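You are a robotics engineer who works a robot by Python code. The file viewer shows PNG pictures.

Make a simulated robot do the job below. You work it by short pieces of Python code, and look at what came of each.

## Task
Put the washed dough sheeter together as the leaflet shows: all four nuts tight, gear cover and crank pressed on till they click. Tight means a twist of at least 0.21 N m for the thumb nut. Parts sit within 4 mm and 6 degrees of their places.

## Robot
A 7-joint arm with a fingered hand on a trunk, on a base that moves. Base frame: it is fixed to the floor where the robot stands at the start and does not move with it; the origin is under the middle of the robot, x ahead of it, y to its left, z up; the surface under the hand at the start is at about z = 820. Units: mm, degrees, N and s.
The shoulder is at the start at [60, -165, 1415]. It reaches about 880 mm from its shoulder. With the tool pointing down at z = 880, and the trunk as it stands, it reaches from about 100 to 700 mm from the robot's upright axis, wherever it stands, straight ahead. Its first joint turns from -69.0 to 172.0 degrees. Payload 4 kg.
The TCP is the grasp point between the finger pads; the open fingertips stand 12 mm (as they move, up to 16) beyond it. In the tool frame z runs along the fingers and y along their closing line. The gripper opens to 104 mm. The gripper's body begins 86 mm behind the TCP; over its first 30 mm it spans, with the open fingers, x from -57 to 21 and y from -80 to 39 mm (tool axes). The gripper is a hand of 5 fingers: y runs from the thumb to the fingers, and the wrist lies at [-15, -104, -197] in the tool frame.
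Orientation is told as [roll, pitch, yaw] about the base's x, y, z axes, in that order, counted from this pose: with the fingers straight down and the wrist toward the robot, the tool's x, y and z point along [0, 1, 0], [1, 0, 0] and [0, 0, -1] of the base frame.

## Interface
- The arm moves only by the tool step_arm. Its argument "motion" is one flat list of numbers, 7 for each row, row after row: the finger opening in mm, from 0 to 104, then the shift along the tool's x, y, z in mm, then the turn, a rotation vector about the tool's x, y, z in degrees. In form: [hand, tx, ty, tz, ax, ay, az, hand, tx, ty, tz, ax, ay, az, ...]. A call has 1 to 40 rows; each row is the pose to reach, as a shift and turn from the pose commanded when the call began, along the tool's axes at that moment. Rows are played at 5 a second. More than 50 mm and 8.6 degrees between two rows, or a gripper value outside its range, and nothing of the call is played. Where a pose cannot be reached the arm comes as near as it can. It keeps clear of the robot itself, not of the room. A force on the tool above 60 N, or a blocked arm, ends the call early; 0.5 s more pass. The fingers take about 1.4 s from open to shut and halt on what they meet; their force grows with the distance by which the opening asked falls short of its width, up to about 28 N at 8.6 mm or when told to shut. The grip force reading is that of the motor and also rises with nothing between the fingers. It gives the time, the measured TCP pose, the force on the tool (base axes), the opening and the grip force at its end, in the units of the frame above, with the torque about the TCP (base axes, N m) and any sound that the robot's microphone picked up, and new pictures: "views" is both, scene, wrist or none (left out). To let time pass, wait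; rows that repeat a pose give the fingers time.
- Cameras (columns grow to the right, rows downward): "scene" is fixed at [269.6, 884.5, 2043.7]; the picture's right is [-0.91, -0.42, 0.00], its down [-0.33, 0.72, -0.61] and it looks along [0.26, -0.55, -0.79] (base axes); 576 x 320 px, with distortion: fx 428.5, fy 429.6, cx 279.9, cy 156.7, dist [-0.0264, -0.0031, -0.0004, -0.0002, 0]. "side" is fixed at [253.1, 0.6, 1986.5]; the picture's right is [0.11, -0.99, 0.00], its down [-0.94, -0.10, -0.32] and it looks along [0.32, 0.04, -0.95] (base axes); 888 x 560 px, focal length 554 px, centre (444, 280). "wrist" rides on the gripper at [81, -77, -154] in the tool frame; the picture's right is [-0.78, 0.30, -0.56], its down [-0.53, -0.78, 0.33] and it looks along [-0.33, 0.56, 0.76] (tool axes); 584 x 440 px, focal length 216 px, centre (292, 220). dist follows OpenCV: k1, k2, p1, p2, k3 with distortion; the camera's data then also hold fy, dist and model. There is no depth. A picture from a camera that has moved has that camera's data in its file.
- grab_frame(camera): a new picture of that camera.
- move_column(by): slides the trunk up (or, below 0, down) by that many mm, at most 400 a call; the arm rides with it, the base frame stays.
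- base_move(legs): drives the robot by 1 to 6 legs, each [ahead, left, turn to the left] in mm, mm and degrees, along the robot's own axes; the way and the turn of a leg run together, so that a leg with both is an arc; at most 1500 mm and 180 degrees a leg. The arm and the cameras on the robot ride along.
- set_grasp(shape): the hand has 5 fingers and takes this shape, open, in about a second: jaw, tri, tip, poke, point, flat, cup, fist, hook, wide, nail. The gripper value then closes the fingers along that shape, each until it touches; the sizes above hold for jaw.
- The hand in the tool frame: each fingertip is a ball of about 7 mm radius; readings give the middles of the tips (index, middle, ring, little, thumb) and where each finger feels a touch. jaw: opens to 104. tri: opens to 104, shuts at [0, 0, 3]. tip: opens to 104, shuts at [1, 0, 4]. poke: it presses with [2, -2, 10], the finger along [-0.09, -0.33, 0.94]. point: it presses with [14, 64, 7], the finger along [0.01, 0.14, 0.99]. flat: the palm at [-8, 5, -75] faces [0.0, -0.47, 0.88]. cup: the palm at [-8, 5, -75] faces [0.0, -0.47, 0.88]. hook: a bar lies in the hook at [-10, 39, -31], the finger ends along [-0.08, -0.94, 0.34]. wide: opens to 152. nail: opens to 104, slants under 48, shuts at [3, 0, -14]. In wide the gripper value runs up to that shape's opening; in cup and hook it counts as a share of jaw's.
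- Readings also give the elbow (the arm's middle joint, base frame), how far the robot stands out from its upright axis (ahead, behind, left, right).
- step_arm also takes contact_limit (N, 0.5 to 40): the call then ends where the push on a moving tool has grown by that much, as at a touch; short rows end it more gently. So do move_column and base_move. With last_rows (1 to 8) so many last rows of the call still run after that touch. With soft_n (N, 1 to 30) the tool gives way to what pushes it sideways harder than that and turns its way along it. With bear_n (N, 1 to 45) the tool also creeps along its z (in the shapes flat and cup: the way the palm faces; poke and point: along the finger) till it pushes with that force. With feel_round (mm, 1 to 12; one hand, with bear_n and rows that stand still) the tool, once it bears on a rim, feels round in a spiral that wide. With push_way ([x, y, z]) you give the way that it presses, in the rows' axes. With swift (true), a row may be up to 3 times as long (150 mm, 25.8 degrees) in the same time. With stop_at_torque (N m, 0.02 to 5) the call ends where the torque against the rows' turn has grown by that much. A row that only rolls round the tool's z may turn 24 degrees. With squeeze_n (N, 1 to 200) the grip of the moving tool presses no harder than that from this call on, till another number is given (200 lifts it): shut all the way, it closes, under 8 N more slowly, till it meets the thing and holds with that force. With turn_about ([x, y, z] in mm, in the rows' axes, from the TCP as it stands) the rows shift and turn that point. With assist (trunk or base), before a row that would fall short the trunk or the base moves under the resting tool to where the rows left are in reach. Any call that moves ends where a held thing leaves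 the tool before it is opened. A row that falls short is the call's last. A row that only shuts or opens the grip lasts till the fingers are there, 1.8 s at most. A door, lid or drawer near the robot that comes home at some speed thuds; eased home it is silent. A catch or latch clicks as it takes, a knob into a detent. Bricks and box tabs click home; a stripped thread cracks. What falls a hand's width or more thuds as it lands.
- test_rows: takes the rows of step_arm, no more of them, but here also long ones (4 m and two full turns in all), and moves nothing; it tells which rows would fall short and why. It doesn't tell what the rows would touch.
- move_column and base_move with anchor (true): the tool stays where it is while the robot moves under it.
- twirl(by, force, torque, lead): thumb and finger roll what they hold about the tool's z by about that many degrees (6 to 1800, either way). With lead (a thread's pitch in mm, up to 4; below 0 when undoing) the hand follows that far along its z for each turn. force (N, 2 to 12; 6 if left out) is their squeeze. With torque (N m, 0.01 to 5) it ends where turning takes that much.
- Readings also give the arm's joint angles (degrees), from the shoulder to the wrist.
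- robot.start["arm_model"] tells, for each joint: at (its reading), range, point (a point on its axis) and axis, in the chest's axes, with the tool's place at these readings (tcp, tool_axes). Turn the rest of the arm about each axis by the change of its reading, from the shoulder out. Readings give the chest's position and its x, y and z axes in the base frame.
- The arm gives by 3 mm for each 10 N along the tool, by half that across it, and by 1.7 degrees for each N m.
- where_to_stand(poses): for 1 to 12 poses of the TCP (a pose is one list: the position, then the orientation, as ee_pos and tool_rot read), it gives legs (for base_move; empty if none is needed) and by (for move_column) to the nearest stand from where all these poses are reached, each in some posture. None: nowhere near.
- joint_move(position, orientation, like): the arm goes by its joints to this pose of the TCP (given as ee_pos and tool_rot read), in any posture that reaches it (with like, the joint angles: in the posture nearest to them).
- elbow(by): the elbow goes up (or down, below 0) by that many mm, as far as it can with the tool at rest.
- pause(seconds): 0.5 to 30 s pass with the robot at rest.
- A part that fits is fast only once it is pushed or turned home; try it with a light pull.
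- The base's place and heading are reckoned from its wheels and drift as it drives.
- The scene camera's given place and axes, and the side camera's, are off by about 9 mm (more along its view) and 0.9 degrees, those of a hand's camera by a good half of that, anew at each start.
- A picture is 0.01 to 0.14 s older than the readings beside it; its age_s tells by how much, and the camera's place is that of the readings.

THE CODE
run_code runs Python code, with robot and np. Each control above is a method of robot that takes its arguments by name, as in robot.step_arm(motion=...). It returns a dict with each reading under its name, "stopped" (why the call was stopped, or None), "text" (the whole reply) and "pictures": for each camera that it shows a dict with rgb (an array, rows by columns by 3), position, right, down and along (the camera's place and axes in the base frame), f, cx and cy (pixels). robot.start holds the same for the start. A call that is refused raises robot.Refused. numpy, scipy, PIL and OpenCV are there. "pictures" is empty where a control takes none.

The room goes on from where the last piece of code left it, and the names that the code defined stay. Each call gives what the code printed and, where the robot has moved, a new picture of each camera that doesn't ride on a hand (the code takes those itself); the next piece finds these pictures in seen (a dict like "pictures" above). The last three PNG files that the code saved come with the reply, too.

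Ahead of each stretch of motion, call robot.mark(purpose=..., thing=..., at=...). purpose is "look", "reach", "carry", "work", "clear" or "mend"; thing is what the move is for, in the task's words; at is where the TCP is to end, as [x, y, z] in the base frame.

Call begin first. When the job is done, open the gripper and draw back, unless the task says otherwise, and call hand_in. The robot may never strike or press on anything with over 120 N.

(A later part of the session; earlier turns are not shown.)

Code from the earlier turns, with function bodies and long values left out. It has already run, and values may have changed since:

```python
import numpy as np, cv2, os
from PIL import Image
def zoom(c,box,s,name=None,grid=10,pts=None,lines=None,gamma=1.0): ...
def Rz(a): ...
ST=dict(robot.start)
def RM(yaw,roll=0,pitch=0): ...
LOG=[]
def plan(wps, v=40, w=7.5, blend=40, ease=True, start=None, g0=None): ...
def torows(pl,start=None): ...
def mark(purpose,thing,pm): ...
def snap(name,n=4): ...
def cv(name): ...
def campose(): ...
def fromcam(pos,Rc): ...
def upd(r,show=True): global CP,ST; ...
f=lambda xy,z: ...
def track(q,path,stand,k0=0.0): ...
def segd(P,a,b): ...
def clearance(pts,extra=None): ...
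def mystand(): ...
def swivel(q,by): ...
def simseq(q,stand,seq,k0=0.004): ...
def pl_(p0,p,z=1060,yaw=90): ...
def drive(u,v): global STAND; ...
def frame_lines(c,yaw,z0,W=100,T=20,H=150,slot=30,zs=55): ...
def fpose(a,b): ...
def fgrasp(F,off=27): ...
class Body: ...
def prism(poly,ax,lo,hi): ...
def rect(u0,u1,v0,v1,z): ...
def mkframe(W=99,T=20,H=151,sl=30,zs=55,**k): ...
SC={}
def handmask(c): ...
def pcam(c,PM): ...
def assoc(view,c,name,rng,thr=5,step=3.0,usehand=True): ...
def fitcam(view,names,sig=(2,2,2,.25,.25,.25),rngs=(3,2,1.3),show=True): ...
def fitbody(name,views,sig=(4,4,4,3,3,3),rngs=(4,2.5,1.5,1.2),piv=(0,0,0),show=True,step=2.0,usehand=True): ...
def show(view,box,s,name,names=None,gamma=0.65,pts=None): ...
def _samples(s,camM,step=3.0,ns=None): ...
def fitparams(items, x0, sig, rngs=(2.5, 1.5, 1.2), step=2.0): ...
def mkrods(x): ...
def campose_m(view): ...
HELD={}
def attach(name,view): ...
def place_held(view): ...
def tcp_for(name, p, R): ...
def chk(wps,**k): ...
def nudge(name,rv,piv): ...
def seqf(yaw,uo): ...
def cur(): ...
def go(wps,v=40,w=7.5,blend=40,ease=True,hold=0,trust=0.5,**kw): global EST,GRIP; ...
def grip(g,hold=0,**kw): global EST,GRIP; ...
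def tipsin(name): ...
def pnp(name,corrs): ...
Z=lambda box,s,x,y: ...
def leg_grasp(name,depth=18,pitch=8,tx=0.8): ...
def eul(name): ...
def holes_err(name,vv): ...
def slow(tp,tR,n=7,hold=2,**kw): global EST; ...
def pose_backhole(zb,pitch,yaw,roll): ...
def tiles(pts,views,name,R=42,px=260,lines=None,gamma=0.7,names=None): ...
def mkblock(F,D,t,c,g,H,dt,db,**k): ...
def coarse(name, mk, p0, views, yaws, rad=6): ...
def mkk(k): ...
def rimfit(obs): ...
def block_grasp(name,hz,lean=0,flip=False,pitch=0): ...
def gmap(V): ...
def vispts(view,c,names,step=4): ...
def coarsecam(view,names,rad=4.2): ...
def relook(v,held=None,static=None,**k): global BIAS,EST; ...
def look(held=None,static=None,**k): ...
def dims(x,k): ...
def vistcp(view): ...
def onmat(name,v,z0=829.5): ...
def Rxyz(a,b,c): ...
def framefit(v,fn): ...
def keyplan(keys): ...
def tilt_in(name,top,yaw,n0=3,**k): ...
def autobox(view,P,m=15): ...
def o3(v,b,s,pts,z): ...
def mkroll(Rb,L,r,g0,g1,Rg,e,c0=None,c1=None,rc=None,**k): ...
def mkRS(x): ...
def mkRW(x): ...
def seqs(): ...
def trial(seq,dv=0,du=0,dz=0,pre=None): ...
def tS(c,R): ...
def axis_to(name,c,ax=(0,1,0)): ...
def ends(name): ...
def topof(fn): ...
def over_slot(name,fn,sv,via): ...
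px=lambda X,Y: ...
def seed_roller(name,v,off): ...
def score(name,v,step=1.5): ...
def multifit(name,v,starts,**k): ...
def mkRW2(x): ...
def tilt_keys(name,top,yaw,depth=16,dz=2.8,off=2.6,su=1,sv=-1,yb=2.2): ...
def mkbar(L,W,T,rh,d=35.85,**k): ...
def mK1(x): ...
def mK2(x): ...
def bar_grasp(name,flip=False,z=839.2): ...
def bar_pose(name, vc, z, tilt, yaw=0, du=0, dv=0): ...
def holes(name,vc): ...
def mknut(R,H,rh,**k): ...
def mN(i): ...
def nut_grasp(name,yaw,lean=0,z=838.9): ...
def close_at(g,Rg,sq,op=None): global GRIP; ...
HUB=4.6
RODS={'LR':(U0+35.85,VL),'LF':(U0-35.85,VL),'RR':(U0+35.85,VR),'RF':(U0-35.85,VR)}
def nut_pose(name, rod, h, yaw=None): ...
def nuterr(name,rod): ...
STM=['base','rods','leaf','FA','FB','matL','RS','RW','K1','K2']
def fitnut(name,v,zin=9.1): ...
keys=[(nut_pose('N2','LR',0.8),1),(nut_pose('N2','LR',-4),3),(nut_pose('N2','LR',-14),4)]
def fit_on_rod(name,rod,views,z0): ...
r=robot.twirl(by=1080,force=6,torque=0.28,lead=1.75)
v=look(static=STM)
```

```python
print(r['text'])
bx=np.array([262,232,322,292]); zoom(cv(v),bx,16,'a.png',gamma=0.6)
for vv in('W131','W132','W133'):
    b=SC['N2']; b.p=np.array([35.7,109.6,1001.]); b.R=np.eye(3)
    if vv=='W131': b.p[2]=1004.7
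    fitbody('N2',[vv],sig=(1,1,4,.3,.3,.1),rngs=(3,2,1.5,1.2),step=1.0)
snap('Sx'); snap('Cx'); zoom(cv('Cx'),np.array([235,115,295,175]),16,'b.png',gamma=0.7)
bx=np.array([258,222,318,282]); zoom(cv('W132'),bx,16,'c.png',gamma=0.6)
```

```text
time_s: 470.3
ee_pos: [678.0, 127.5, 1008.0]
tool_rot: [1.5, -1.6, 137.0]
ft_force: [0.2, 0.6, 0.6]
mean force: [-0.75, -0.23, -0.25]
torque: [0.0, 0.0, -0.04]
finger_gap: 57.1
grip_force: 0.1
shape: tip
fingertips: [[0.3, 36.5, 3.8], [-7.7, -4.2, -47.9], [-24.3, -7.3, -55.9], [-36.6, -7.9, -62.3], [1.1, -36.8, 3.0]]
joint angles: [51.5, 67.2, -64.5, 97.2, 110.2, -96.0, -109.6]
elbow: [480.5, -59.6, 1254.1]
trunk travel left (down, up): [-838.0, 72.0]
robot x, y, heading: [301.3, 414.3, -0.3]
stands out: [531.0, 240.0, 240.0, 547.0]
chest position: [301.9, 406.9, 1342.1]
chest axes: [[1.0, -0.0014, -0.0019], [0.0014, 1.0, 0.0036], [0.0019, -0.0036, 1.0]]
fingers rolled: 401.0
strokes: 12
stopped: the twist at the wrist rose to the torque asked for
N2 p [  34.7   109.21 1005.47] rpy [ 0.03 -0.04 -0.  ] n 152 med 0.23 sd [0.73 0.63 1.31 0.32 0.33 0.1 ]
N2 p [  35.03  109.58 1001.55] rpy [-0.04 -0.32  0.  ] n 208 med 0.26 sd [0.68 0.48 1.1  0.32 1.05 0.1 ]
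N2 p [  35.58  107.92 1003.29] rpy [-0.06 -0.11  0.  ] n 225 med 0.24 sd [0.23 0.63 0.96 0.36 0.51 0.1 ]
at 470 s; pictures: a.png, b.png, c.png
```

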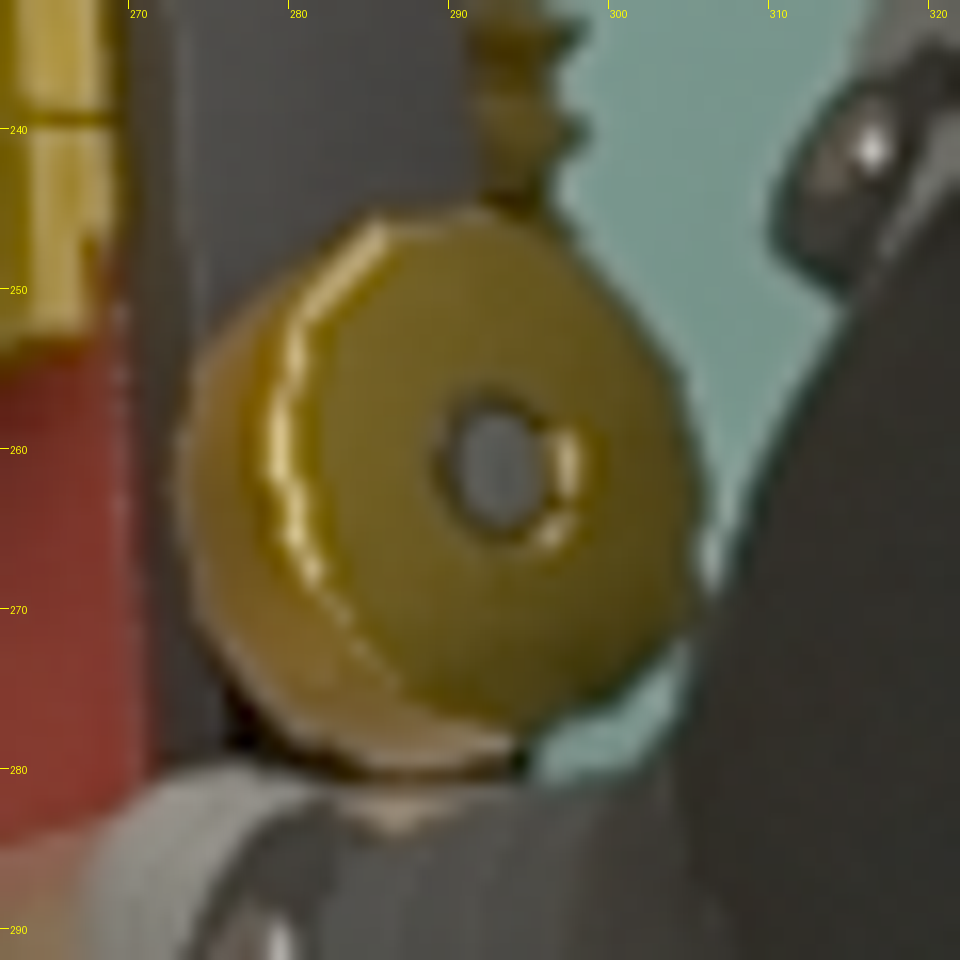

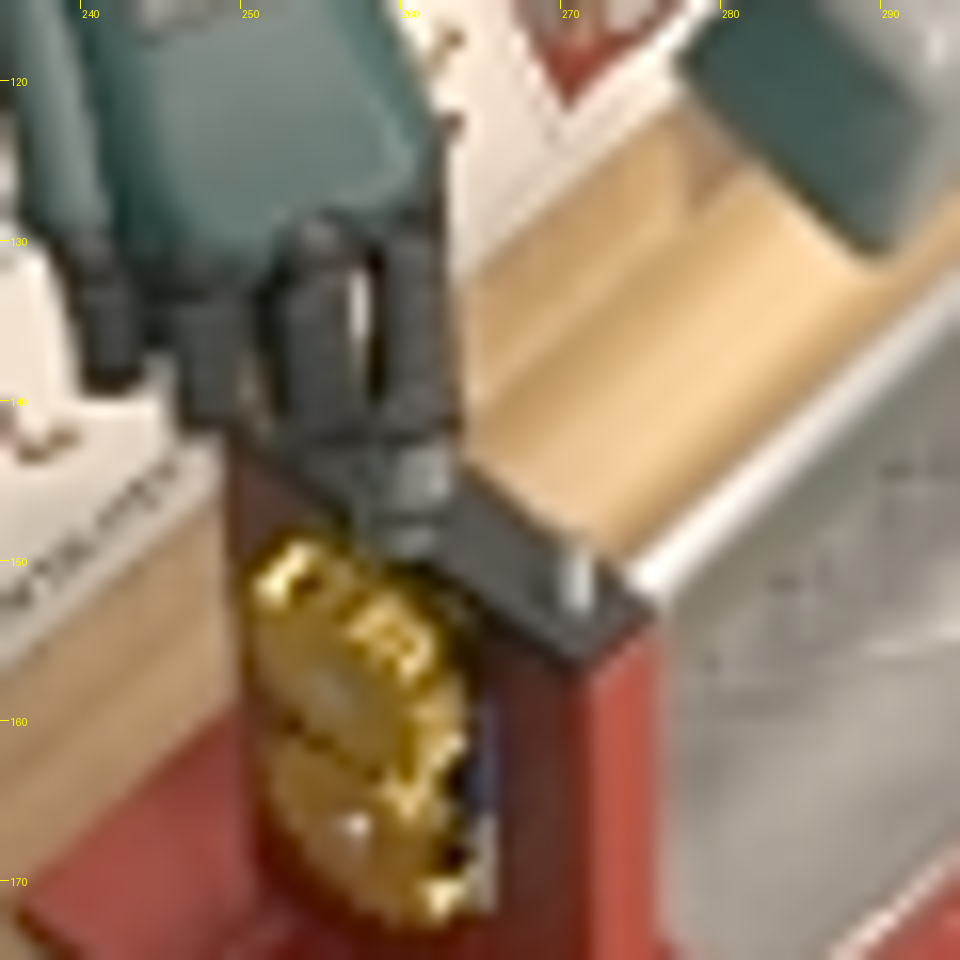

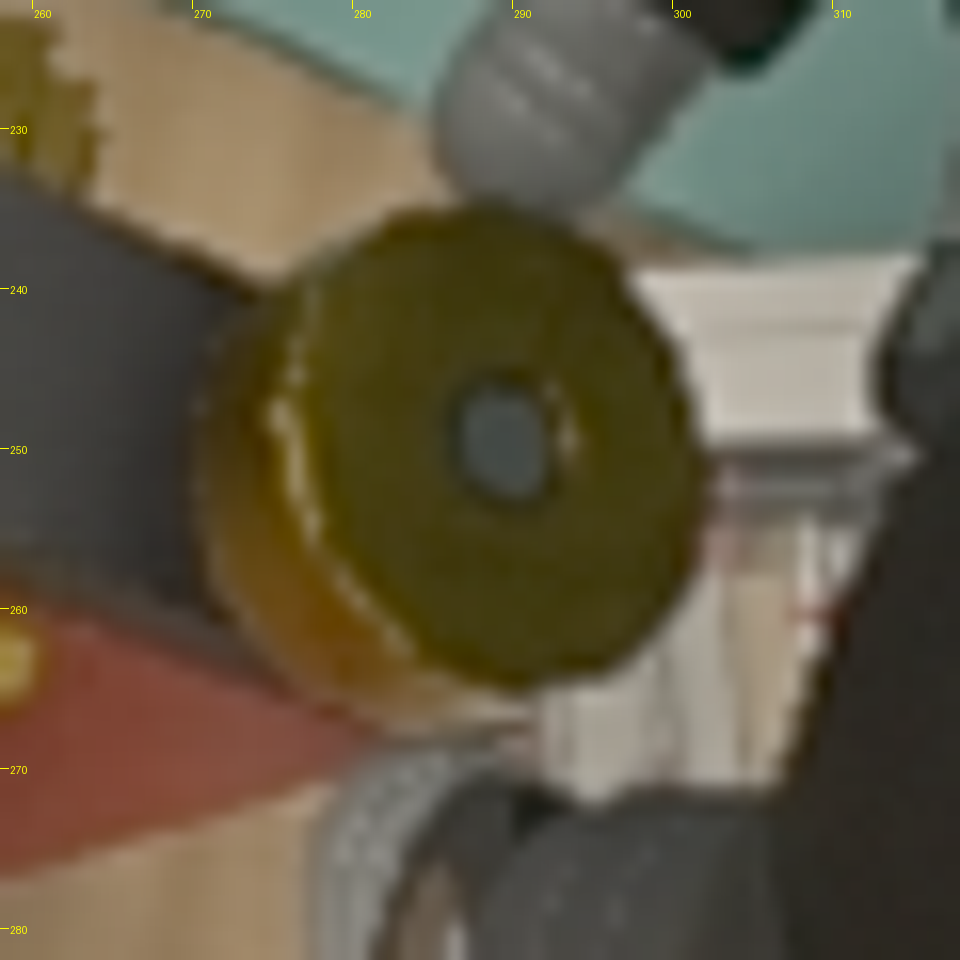

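```python
b=SC['N2']; b.p=np.array([35.7,109.6,1001.]); b.R=np.eye(3)
fitbody('N2',['W132','W133'],sig=(1,1,4,.3,.3,.1),rngs=(3,2,1.5,1.2),step=1.0)
k2=SC['K2']; sv_=SC.pop('N2')
xb=fitparams([('K2',lambda x:mkbar(99.64,21.87,x[4],4.78,35.97,p=(x[0],x[1],x[2]),R=Rz(x[3])),['W117','W122','W123','W124','W125','W129','W130','W133'])],[0.4,110.8,985.2,-0.4,8.6],[1,1,1,1,1],rngs=(2,1.5,1.2),step=1.5)
SC['N2']=sv_
print('bar top',xb[2]+xb[4],'nut top',SC['N2'].p[2]+9.9)
show('W133',np.array([225,180,335,300]),9,'a.png',names=['N2','K2','rods'])
print([l for l in LOG[-3:][0].split('\n') if 'sound' in l.lower()])
```

```text
N2 p [  35.18  109.41 1001.29] rpy [ 0.01 -0.43 -0.  ] n 432 med 0.27 sd [0.15 0.16 0.24 0.28 0.85 0.1 ]
x [0.21, 111.02, 985.5, -0.08, 8.43] 
 sd [0.09, 0.08, 0.14, 0.1, 0.13] n 1938 med 0.2
bar top 993.9368354801494 nut top 1011.1918591517506
[]
at 470 s; pictures: a.png
```

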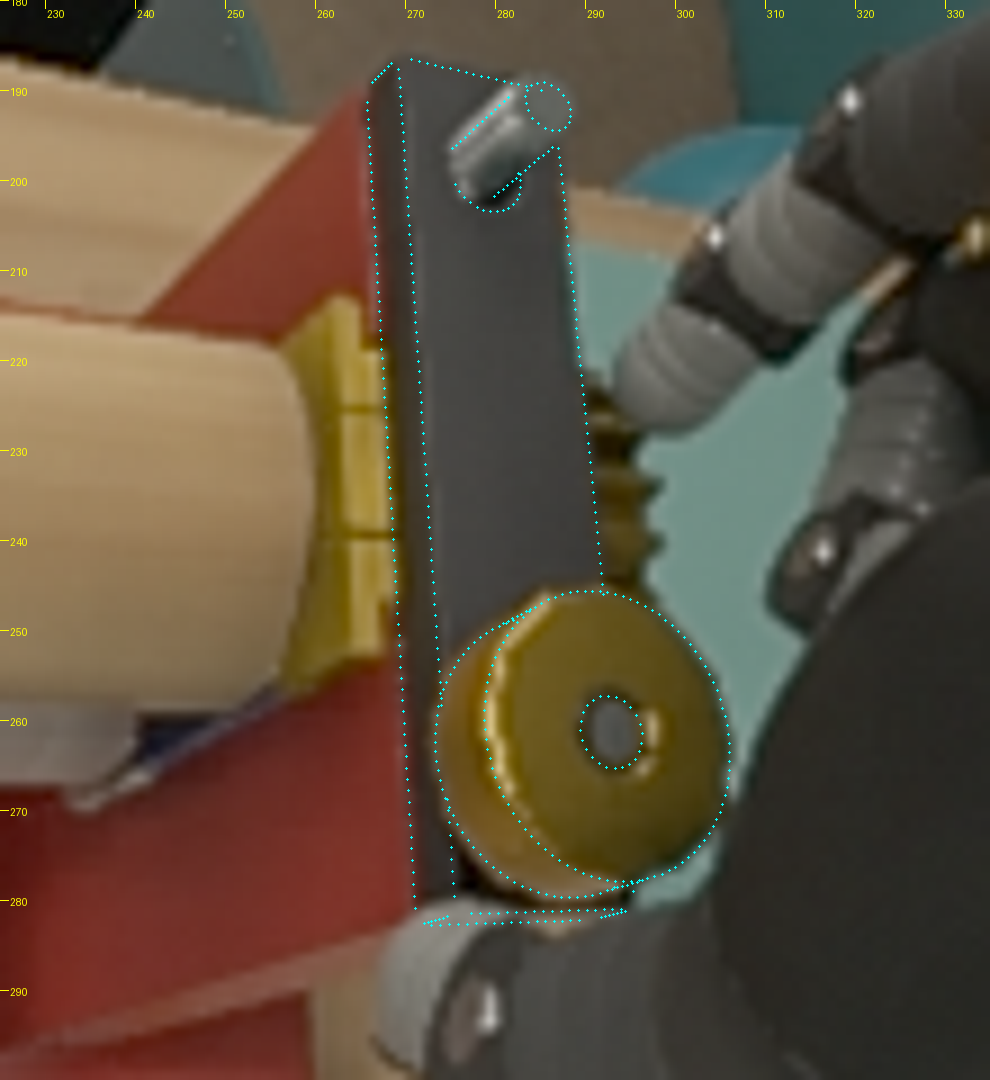

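```python
def on_nut(name,yaw,dz=5.0):
    R=RM(yaw); b=SC[name]; return b.p+[0,0,dz]-R@[0.2,0.3,4.0],R
mark('work','first nut',[35,110,1010])
g,Rg=on_nut('N2',150)
r=go([(g,Rg,42)],v=10,hold=2)
v=look(static=STM); print(Rg.T@(cur()[0]-g))
fitbody('N2',[v],sig=(1,1,.3,.3,.3,.1),rngs=(2,1.5,1.2),step=1.0); tp,tR=vistcp(v); print('in hand',np.round(tR.T@(SC['N2'].p-tp),2))
zoom(cv(v),np.array([258,222,318,282]),16,'a.png',gamma=0.6)
```

```text
t 471.6 stop None | M [  34.3  109.  1009.6] [  0.1  -0.2 150.1] F [ 1.4 -0.4 -0.3] T [-0.   -0.02  0.  ] gap 40.6 gf 0.0 q [  51   68  -64   97  110  -93 -108] elb [-116 -131 1263] {'mean force': [-0.17, -0.1, -0.15]}
W134 cam [ 2.72 -0.32 -0.74  0.14  0.14 -0.13] n 596 med 0.28
  vis TCP [  34.6  108.9 1009.6] [0.24, 0.03, 149.97] vis-read [0.  1.6 0.7]
[0.92761422 0.50574554 0.69754454]
N2 p [  35.62  108.27 1002.73] rpy [ 0.06 -0.57 -0.  ] n 222 med 0.29 sd [0.23 0.75 1.09 0.35 0.58 0.1 ]
in hand [ 0.01 -1.15  6.87]
at 472 s; pictures: scene, side, a.png
```

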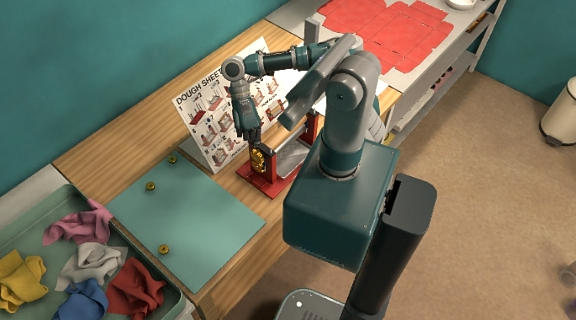

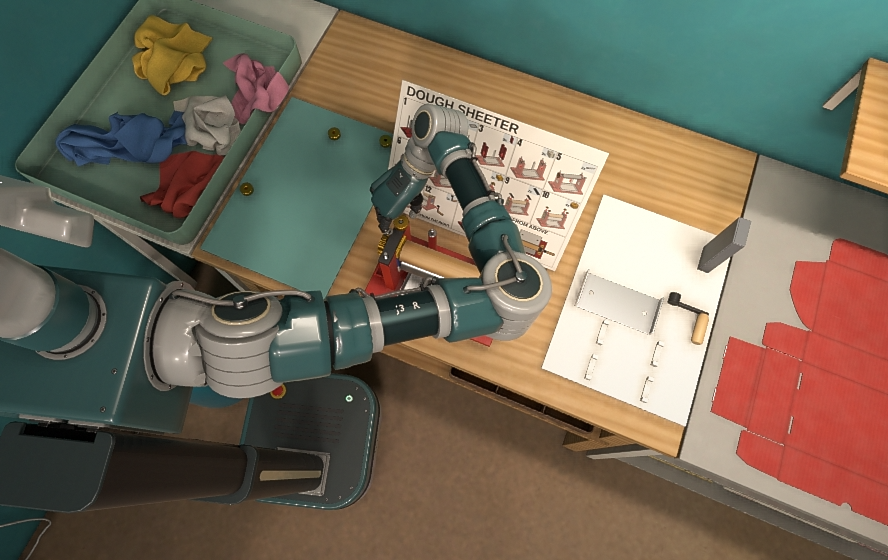

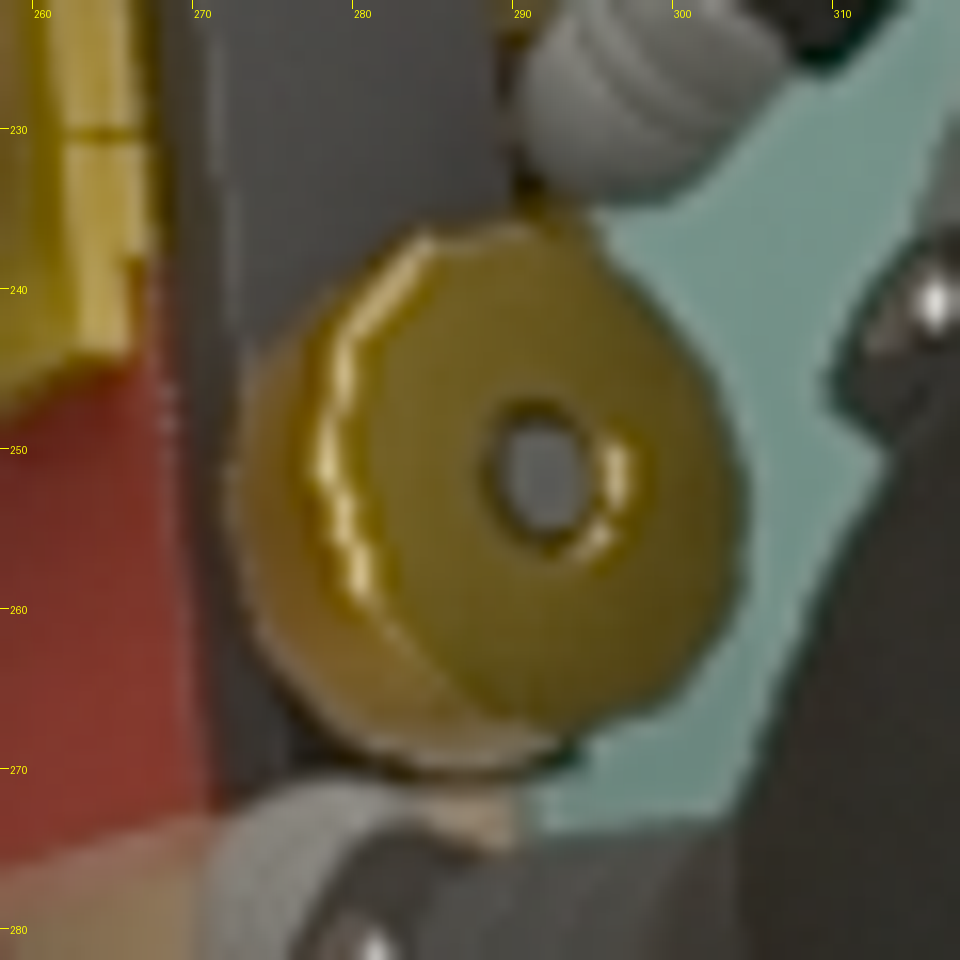

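```python
SC['N2'].p=np.array([35.3,109.4,1001.4])
r=grip(0,squeeze_n=200); print(ST['fingertips'])
def twist(maxdeg,step,tq):
    n=int(round(maxdeg/step)); m=[]
    for i in range(1,n+1): m+=[0,0,0,0,0,0,step*i]
    r=upd(robot.step_arm(motion=m,stop_at_torque=tq)); print(ST['fingertips']); return r
r=twist(45,3,0.25)
v=look(static=STM); zoom(cv(v),np.array([258,222,318,282]),16,'a.png',gamma=0.6)
```

```text
t 473.2 stop None | M [  37.1  108.9 1009.9] [  0.1  -0.2 149.9] F [1.5 1.2 0.8] T [ 0.04 -0.02 -0.04] gap 20.8 gf 28.1 q [  51   68  -64   97  110  -93 -108] elb [-116 -131 1263] {'mean force': [0.44, 0.08, 0.07], 'touch': [[0.7, 14.9, 4.0], None, None, None, [-0.1, -14.0, 3.7]]}
[[-0.2, 18.1, 3.9], [-8.3, -3.7, -52.8], [-25.0, -7.5, -60.9], [-35.0, -7.9, -67.1], [1.2, -18.0, 3.2]]
t 476.0 stop stopped in row 10: the torque grew by the amount asked; the commanded pose is now the measured one | M [  34.8  109.2 1009.8] [  0.3  -0.4 124.7] F [ 0.6 -1.8  0.6] T [0.01 0.   0.32] gap 19.2 gf 28.1 q [ 46  75 -61 101 115 -77 -92] elb [-145 -155 1280] {'touch': [[0.7, 12.8, 4.6], None, None, None, [-2.5, -14.5, 2.0]], 'stopped in row 10': 'the torque grew by the amount asked; the commanded pose is now the measured one'}
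[[1.5, 16.2, 4.3], [-8.7, -2.7, -59.3], [-25.3, -4.7, -66.2], [-36.6, -6.2, -71.4], [-4.3, -18.8, 1.8]]
W135 cam [ 1.38 -2.41  0.49  0.23  0.    0.04] n 527 med 0.28
  vis TCP [  33.8  109.9 1009.2] [0.19, -0.17, 124.57] vis-read [-1.   2.4  0.1]
at 476 s; pictures: scene, side, a.png
```

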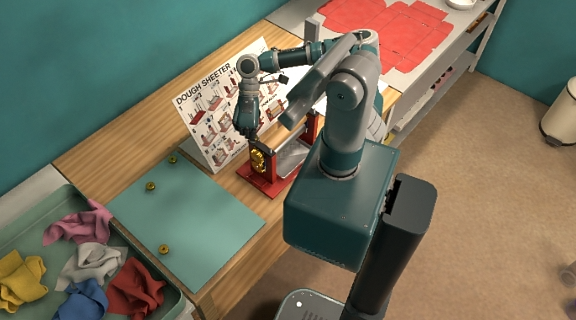

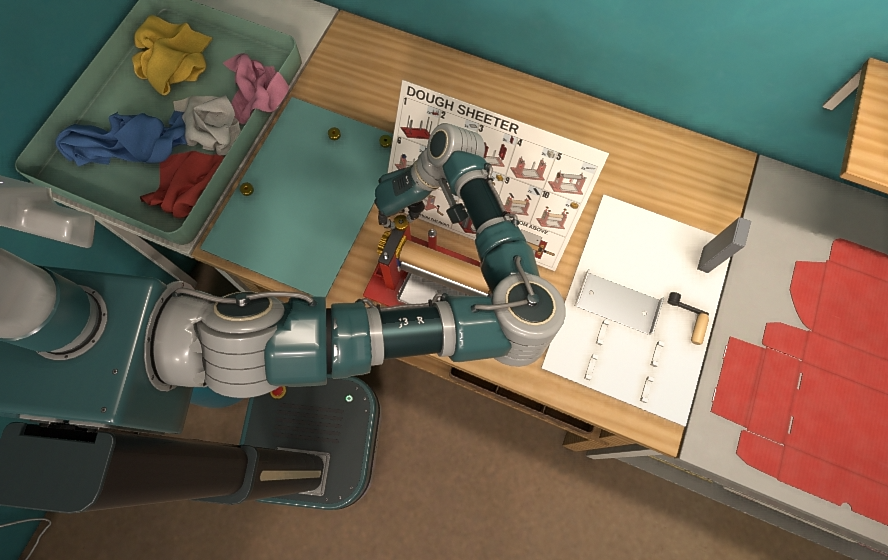

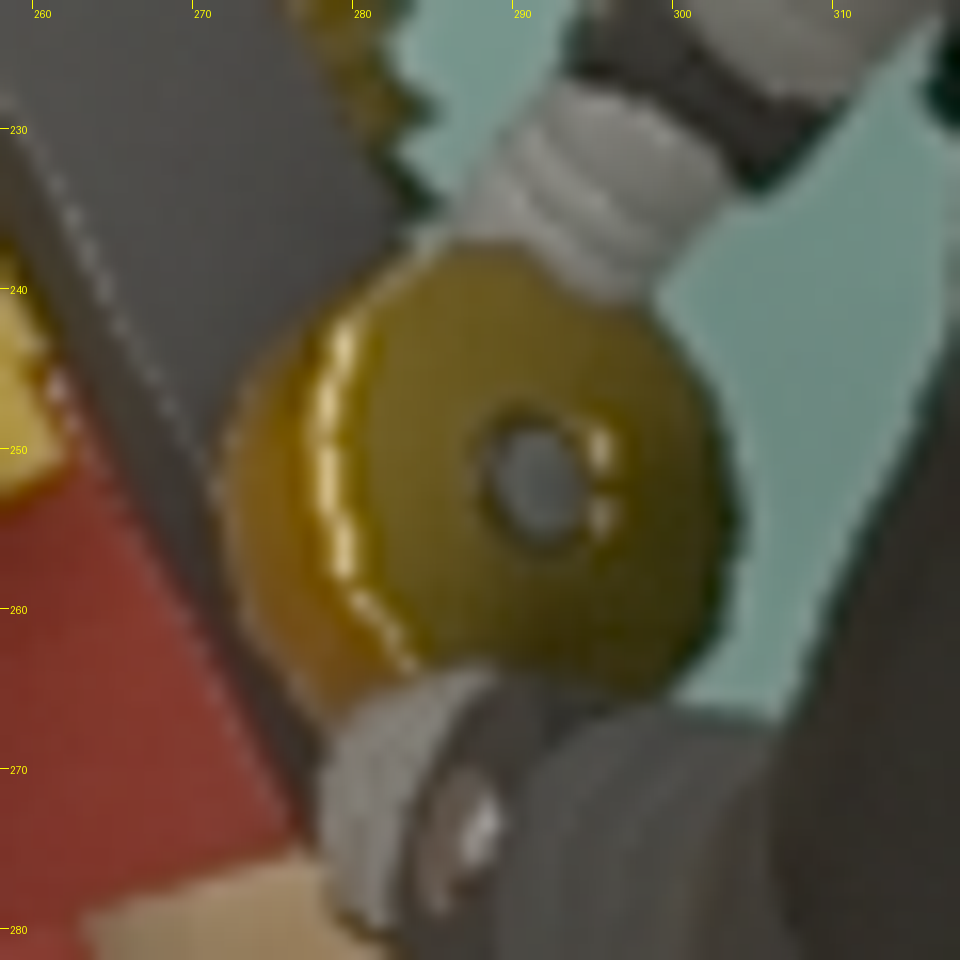

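```python
mark('clear','first nut',[34,110,1045])
r=grip(44); HELD.clear()
STM=['base','rods','leaf','FA','FB','matL','RS','RW','K1','K2']
p,R=cur(); r=go([([p[0],p[1],1042],None,None)],v=40)
q0=np.array(ST['joint angles'],float); s0=mystand()
for nm,yw,rod,y1,y2 in(('N3',60,'RR',110,50),('N3',60,'RF',110,50),('N3',60,'LF',130,75),('N1',100,'LF',130,75)):
    g,Rg=nut_grasp(nm,yw); ru,rv=RODS[rod]
    print(nm,rod)
    simseq(q0,s0,[('pick',[([70,220,1045],RM(100),None),(g+[-20,-30,130],Rg,None),(g,None,None)]),('carry',[(g+[0,0,70],None,None),([80,240,1045],RM((yw+y1)/2),None),([ru,rv+20,1055],RM(y1),None),([ru,rv,1010],None,None)]),('twist',[([ru,rv,1010],RM(y2),None)])])
```

```text
t 477.5 stop None | M [  33.5  109.3 1009.6] [  0.3  -0.3 124.3] F [-0.3  0.6 -1.3] T [-0.01 -0.   -0.01] gap 45.1 gf 0.2 q [ 46  76 -61 101 115 -77 -92] elb [-147 -154 1279] {'mean force': [0.11, -0.39, -0.32]}
t 478.4 stop None | M [  33.5  110.4 1042.3] [  0.3  -0.3 124.2] F [-0.8 -0.2  0. ] T [-0.01  0.02 -0.01] gap 45.1 gf 0.1 q [ 48  77 -59 104 117 -80 -89] elb [-145 -160 1290] {}
N3 RR
Traceback (most recent call last):
  File "code178", line 9, in <module>
    simseq(q0,s0,[('pick',[([70,220,1045],RM(100),None),(g+[-20,-30,130],Rg,None),(g,None,None)]),('carry',[(g+[0,0,70],None,None),([80,240,1045],RM((yw+y1)/2),None),([ru,rv+20,1055],RM(y1),None),([ru,rv,1010],None,None)]),('twist',[([ru,rv,1010],RM(y2),None)])])
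    ~~~~~~^^^^^^^^^^^^^^^^^^^^^^^^^^^^^^^^^^^^^^^^^^^^^^^^^^^^^^^^^^^^^^^^^^^^^^^^^^^^^^^^^^^^^^^^^^^^^^^^^^^^^^^^^^^^^^^^^^^^^^^^^^^^^^^^^^^^^^^^^^^^^^^^^^^^^^^^^^^^^^^^^^^^^^^^^^^^^^^^^^^^^^^^^^^^^^^^^^^^^^^^^^^^^^^^^^^^^^^^^^^^^^^^^^^^^^^^^^^^^^^^^^^^^^^^^^^^^
  File "code25", line 20, in simseq
    Rs=Rz(stand[2]); p,R=fk(q); st=(Rs@p+[stand[0],stand[1],stand[3]],Rs@R)
                         ~~^^^
  File "code10", line 12, in fk
    Ri=rod(AX[i],np.radians(q[i]-Q0[i])); t=t+R@(AP[i]-Ri@AP[i]); R=R@Ri
TypeError: 'str' object is not callable
at 478 s; pictures: scene, side
```

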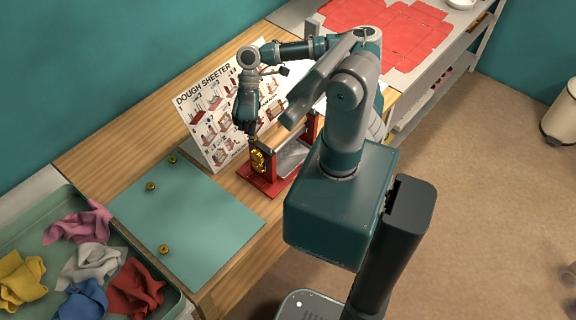

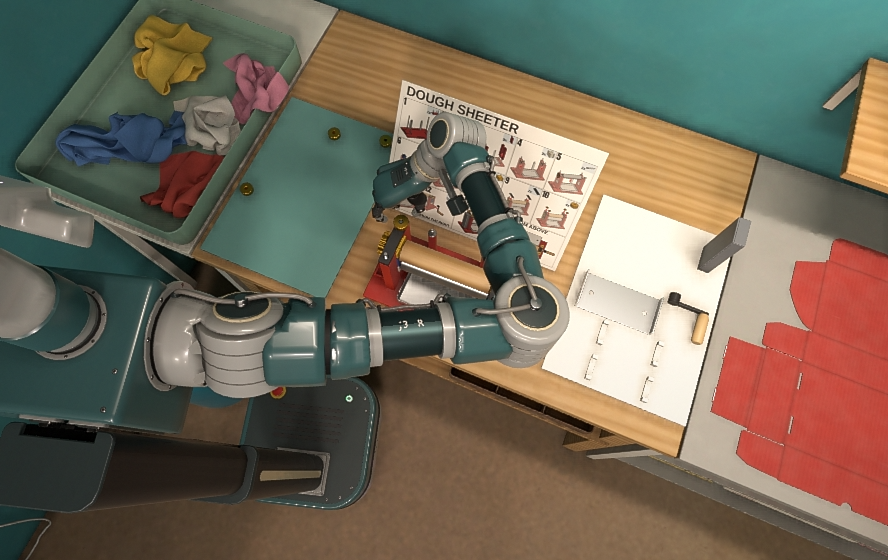

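```python
from scipy.spatial.transform import Rotation as Rot
def rod(a,t):
    a=np.asarray(a,float); return Rot.from_rotvec(a/np.linalg.norm(a)*t).as_matrix()
import inspect
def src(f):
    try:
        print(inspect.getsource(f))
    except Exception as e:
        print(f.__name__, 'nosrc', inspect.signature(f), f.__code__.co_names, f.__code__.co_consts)
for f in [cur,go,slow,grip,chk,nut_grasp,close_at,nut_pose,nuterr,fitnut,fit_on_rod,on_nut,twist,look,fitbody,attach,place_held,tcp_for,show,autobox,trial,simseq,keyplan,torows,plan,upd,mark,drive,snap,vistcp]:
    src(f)
print(cur())
print(RODS,HUB)
```

```text
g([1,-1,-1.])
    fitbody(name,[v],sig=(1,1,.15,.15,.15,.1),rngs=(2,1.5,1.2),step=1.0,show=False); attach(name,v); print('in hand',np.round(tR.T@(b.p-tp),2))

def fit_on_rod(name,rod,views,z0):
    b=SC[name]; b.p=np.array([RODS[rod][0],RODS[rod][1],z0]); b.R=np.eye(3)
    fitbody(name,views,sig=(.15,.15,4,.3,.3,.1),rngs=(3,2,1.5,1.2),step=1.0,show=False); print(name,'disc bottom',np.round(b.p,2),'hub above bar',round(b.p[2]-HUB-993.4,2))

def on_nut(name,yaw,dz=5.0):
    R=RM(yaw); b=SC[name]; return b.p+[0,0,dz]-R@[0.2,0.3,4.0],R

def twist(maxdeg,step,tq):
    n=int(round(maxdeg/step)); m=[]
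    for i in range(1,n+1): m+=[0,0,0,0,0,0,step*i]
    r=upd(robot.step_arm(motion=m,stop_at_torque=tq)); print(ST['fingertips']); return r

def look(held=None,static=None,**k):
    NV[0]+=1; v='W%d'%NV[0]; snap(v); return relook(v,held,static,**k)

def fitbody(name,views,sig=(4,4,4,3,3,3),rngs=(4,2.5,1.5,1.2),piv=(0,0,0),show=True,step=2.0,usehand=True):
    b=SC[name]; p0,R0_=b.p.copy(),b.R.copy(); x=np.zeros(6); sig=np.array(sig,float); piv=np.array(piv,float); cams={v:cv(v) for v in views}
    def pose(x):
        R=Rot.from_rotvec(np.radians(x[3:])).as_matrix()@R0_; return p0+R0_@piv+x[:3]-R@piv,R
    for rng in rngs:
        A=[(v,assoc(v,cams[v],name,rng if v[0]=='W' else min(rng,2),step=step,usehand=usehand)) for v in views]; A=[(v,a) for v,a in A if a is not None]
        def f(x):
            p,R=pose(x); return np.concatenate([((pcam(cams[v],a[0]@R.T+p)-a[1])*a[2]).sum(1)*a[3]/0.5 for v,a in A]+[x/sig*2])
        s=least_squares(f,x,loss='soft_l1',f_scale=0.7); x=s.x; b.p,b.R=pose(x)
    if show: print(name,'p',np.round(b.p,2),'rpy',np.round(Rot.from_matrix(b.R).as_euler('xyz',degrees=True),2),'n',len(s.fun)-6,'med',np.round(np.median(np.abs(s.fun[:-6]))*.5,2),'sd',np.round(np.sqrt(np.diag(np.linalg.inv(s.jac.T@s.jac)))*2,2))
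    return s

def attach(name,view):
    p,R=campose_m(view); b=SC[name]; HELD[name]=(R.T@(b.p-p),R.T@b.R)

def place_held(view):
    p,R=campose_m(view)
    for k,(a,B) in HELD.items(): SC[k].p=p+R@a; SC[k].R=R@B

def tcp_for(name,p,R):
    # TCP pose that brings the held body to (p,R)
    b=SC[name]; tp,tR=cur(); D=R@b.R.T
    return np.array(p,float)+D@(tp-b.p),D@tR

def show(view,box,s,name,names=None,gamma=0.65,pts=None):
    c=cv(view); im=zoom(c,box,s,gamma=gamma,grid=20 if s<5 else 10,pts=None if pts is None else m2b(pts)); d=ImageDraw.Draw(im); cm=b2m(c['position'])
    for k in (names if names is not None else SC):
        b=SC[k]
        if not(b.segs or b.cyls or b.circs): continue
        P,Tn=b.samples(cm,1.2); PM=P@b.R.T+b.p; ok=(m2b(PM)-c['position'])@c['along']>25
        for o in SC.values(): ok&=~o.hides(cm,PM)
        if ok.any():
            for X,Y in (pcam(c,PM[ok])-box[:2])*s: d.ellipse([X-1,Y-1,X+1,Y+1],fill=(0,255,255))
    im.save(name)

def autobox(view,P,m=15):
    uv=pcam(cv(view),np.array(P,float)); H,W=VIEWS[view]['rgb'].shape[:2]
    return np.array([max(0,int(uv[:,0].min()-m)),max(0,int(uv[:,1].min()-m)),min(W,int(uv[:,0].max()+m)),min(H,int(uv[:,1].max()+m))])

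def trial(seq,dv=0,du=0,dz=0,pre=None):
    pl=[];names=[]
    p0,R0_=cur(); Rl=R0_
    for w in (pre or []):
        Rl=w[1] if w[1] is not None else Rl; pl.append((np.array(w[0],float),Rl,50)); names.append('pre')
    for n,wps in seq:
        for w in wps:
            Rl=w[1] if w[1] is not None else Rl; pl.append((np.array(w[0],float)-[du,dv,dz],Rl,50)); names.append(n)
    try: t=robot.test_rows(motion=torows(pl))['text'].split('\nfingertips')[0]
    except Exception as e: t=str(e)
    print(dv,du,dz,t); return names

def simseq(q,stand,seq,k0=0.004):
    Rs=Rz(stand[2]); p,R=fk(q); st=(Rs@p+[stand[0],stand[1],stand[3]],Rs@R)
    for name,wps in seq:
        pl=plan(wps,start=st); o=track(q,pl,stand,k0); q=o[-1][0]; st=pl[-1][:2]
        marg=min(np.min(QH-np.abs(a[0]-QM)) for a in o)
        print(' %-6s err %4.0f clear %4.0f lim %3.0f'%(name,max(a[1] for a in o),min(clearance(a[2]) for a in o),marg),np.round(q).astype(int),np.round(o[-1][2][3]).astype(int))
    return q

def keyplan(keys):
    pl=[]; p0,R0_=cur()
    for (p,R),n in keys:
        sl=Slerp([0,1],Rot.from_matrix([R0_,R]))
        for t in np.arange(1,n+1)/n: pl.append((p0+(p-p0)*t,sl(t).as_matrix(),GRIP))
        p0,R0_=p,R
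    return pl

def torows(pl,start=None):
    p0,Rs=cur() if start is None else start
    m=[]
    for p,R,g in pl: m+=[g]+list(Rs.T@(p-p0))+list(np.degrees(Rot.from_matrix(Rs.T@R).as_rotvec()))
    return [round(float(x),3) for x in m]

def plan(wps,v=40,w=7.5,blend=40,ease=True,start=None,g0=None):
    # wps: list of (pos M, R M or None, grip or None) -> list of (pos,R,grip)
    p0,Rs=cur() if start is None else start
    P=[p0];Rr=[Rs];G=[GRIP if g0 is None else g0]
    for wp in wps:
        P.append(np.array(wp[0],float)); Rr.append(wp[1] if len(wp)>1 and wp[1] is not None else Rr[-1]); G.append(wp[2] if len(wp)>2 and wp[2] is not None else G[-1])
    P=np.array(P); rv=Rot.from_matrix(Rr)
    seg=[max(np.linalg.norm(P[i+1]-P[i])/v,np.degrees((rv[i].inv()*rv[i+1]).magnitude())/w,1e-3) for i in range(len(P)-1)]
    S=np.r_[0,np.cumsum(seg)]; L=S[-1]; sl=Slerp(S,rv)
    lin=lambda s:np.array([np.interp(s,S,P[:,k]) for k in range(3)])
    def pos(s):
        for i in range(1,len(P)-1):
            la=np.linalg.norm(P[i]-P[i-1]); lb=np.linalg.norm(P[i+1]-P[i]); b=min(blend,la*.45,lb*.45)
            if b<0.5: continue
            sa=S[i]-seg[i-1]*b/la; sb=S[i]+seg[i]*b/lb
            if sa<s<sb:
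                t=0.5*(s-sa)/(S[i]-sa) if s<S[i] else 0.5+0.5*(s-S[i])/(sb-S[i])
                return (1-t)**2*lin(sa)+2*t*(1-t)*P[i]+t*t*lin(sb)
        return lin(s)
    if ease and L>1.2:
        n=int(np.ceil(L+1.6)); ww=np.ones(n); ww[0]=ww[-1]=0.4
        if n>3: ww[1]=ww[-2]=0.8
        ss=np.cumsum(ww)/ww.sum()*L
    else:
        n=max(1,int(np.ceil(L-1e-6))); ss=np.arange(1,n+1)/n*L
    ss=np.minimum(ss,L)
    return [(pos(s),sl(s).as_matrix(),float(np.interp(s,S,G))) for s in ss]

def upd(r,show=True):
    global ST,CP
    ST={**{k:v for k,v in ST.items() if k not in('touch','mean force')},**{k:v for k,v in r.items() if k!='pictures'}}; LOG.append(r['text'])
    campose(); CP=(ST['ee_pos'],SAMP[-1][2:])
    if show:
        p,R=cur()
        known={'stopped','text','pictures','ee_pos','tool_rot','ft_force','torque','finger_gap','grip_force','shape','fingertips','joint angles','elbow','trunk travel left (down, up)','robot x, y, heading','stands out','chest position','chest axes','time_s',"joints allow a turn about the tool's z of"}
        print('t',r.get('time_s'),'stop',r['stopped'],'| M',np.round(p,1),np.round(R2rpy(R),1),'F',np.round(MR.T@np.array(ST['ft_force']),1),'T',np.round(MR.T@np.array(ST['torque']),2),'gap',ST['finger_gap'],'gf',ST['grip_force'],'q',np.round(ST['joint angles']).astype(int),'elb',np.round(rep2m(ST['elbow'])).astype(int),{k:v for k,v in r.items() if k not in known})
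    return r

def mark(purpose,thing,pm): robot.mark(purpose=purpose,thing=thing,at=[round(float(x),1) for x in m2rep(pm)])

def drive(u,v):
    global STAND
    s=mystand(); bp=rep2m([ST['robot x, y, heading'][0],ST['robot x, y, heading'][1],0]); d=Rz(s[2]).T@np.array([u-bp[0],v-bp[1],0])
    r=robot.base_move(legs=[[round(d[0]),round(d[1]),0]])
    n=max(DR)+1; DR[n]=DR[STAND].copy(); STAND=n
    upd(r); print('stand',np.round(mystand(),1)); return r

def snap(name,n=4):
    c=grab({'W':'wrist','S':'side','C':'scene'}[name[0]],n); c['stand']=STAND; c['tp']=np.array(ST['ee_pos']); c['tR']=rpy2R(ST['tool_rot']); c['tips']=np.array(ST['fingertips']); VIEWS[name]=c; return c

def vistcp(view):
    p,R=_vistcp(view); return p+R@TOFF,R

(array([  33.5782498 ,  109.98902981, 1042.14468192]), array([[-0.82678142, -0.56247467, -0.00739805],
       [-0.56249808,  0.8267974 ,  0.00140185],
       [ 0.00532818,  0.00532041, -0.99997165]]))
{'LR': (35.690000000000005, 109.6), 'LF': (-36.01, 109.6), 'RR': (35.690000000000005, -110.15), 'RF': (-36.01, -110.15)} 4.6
at 478 s; pictures: none, as the robot has not moved
```

```python
c=snap('S_a'); Image.fromarray(c['rgb'].astype(np.uint8)).resize((1332,840)).save('a.png')
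c=snap('C_a'); Image.fromarray(c['rgb'].astype(np.uint8)).resize((1152,640)).save('b.png')
for t in LOG[-8:]: print(t[:600]); print('--')
```

```text
time_s: 352.2
ee_pos: [686.7, 123.6, 1013.2]
tool_rot: [0.2, -0.2, 63.6]
ft_force: [-1.3, 1.7, 0.1]
torque: [0.03, 0.03, 0.05]
finger_gap: 24.6
grip_force: 10.8
shape: tip
fingertips: [[1.6, 19.1, 3.8], [-9.0, -1.5, -58.9], [-25.0, -3.8, -64.9], [-36.7, -4.8, -70.2], [0.3, -19.3, 2.7]]
touch: [[0.0, 14.7, 4.1], -, -, -, [1.6, -14.1, 2.7]]
joint angles: [76.7, 89.2, -100.7, 114.7, 111.5, -41.6, -55.5]
elbow: [382.7, -93.7, 1333.6]
joints allow a turn about the tool's z of: [30.0, -160.0]
trunk travel left (down, up): [-838.0, 72.0]
robot x, y, heading: [301.3, 414.3, -0.3]
stands out: [454.0, 2
--
time_s: 386.3
ee_pos: [688.7, 123.1, 1010.4]
tool_rot: [0.1, -0.2, 63.5]
ft_force: [0.4, -0.3, 0.1]
torque: [-0.01, -0.02, 0.02]
finger_gap: 33.9
grip_force: 0.1
shape: tip
fingertips: [[6.0, 23.1, 3.8], [-9.4, -2.3, -51.5], [-24.5, -5.7, -58.3], [-37.5, -6.8, -65.6], [-5.8, -22.5, 3.3]]
joint angles: [76.4, 89.1, -100.9, 114.5, 111.5, -41.2, -55.7]
elbow: [385.4, -92.8, 1336.1]
trunk travel left (down, up): [-838.0, 72.0]
robot x, y, heading: [301.3, 414.2, -0.3]
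stands out: [455.0, 240.0, 240.0, 574.0]
chest position: [302.4, 407.2, 1344.7]
chest axes: [[1.0, -0.0015, -0.0012], [0.0015, 1.0,
--
time_s: 470.3
ee_pos: [678.0, 127.5, 1008.0]
tool_rot: [1.5, -1.6, 137.0]
ft_force: [0.2, 0.6, 0.6]
mean force: [-0.75, -0.23, -0.25]
torque: [0.0, 0.0, -0.04]
finger_gap: 57.1
grip_force: 0.1
shape: tip
fingertips: [[0.3, 36.5, 3.8], [-7.7, -4.2, -47.9], [-24.3, -7.3, -55.9], [-36.6, -7.9, -62.3], [1.1, -36.8, 3.0]]
joint angles: [51.5, 67.2, -64.5, 97.2, 110.2, -96.0, -109.6]
elbow: [480.5, -59.6, 1254.1]
trunk travel left (down, up): [-838.0, 72.0]
robot x, y, heading: [301.3, 414.3, -0.3]
stands out: [531.0, 240.0, 240.0, 547.0]
chest position: [301.9, 406.9, 1342.1]
chest axes: [[1.0, -0.
--
time_s: 471.6
ee_pos: [685.8, 124.4, 1009.9]
tool_rot: [0.1, -0.2, 133.6]
ft_force: [1.2, -0.8, -0.3]
mean force: [-0.17, -0.1, -0.15]
torque: [-0.01, -0.02, 0.0]
finger_gap: 40.6
grip_force: 0.0
shape: tip
fingertips: [[-0.6, 27.4, 3.6], [-7.8, -4.7, -47.1], [-25.4, -7.0, -54.2], [-35.8, -9.3, -62.0], [-0.1, -28.1, 3.0]]
joint angles: [51.1, 68.1, -63.6, 97.1, 110.2, -93.4, -108.4]
elbow: [474.6, -61.1, 1262.8]
joints allow a turn about the tool's z of: [90.0, -90.0]
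trunk travel left (down, up): [-838.0, 72.0]
robot x, y, heading: [301.3, 414.3, -0.3]
stands out: [528.0, 240.0, 240.0, 550.0]
--
time_s: 473.2
ee_pos: [688.1, 123.4, 1010.5]
tool_rot: [0.1, -0.2, 133.5]
ft_force: [1.8, 0.7, 0.8]
mean force: [0.44, 0.08, 0.07]
torque: [0.03, -0.03, -0.04]
finger_gap: 20.8
grip_force: 28.1
shape: tip
fingertips: [[-0.2, 18.1, 3.9], [-8.3, -3.7, -52.8], [-25.0, -7.5, -60.9], [-35.0, -7.9, -67.1], [1.2, -18.0, 3.2]]
touch: [[0.7, 14.9, 4.0], -, -, -, [-0.1, -14.0, 3.7]]
joint angles: [51.2, 68.0, -63.6, 96.9, 110.3, -93.4, -108.4]
elbow: [474.6, -61.1, 1262.8]
joints allow a turn about the tool's z of: [90.0, -90.0]
trunk travel left (down, up): [-838.0, 72.0]
robot x, y, heading: [301.4, 4
--
time_s: 476.0
ee_pos: [686.0, 124.8, 1009.9]
tool_rot: [0.4, -0.4, 108.3]
ft_force: [0.1, -1.9, 0.6]
torque: [0.01, 0.0, 0.32]
finger_gap: 19.2
grip_force: 28.1
shape: tip
fingertips: [[1.5, 16.2, 4.3], [-8.7, -2.7, -59.3], [-25.3, -4.7, -66.2], [-36.6, -6.2, -71.4], [-4.3, -18.8, 1.8]]
touch: [[0.7, 12.8, 4.6], -, -, -, [-2.5, -14.5, 2.0]]
joint angles: [45.9, 75.3, -61.2, 101.3, 114.9, -77.1, -92.1]
elbow: [439.5, -76.4, 1279.8]
joints allow a turn about the tool's z of: [60.0, -120.0]
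trunk travel left (down, up): [-838.0, 72.0]
robot x, y, heading: [301.4, 414.3, -0.3]
stands out: [485.0, 
--
time_s: 477.5
ee_pos: [685.5, 124.6, 1009.5]
tool_rot: [0.3, -0.2, 107.8]
ft_force: [-0.1, 0.7, -1.3]
mean force: [0.11, -0.39, -0.32]
torque: [-0.01, 0.0, -0.01]
finger_gap: 45.1
grip_force: 0.2
shape: tip
fingertips: [[-0.1, 29.2, 4.1], [-8.9, -3.6, -48.4], [-24.4, -6.4, -56.9], [-37.7, -8.1, -63.9], [-1.4, -31.6, 3.1]]
joint angles: [45.7, 75.5, -61.2, 101.4, 115.1, -76.6, -92.0]
elbow: [438.7, -74.5, 1278.9]
joints allow a turn about the tool's z of: [60.0, -120.0]
trunk travel left (down, up): [-838.0, 72.0]
robot x, y, heading: [301.3, 414.3, -0.3]
stands out: [484.0, 240.0, 240.0, 563.0
--
time_s: 478.4
ee_pos: [685.5, 125.6, 1042.1]
tool_rot: [0.3, -0.2, 107.8]
ft_force: [-0.8, 0.0, 0.0]
torque: [0.0, 0.02, -0.01]
finger_gap: 45.1
grip_force: 0.1
shape: tip
fingertips: [[-0.1, 29.2, 4.1], [-8.9, -3.6, -48.4], [-24.1, -7.5, -55.5], [-35.7, -8.5, -62.9], [-1.4, -31.6, 3.1]]
joint angles: [47.9, 77.1, -59.1, 103.6, 116.6, -79.7, -89.2]
elbow: [438.2, -80.7, 1290.3]
joints allow a turn about the tool's z of: [70.0, -120.0]
trunk travel left (down, up): [-838.0, 72.0]
robot x, y, heading: [301.3, 414.3, -0.3]
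stands out: [485.0, 240.0, 240.0, 566.0]
chest position: [301.9, 407.5, 13
--
at 478 s; pictures: a.png, b.png
```

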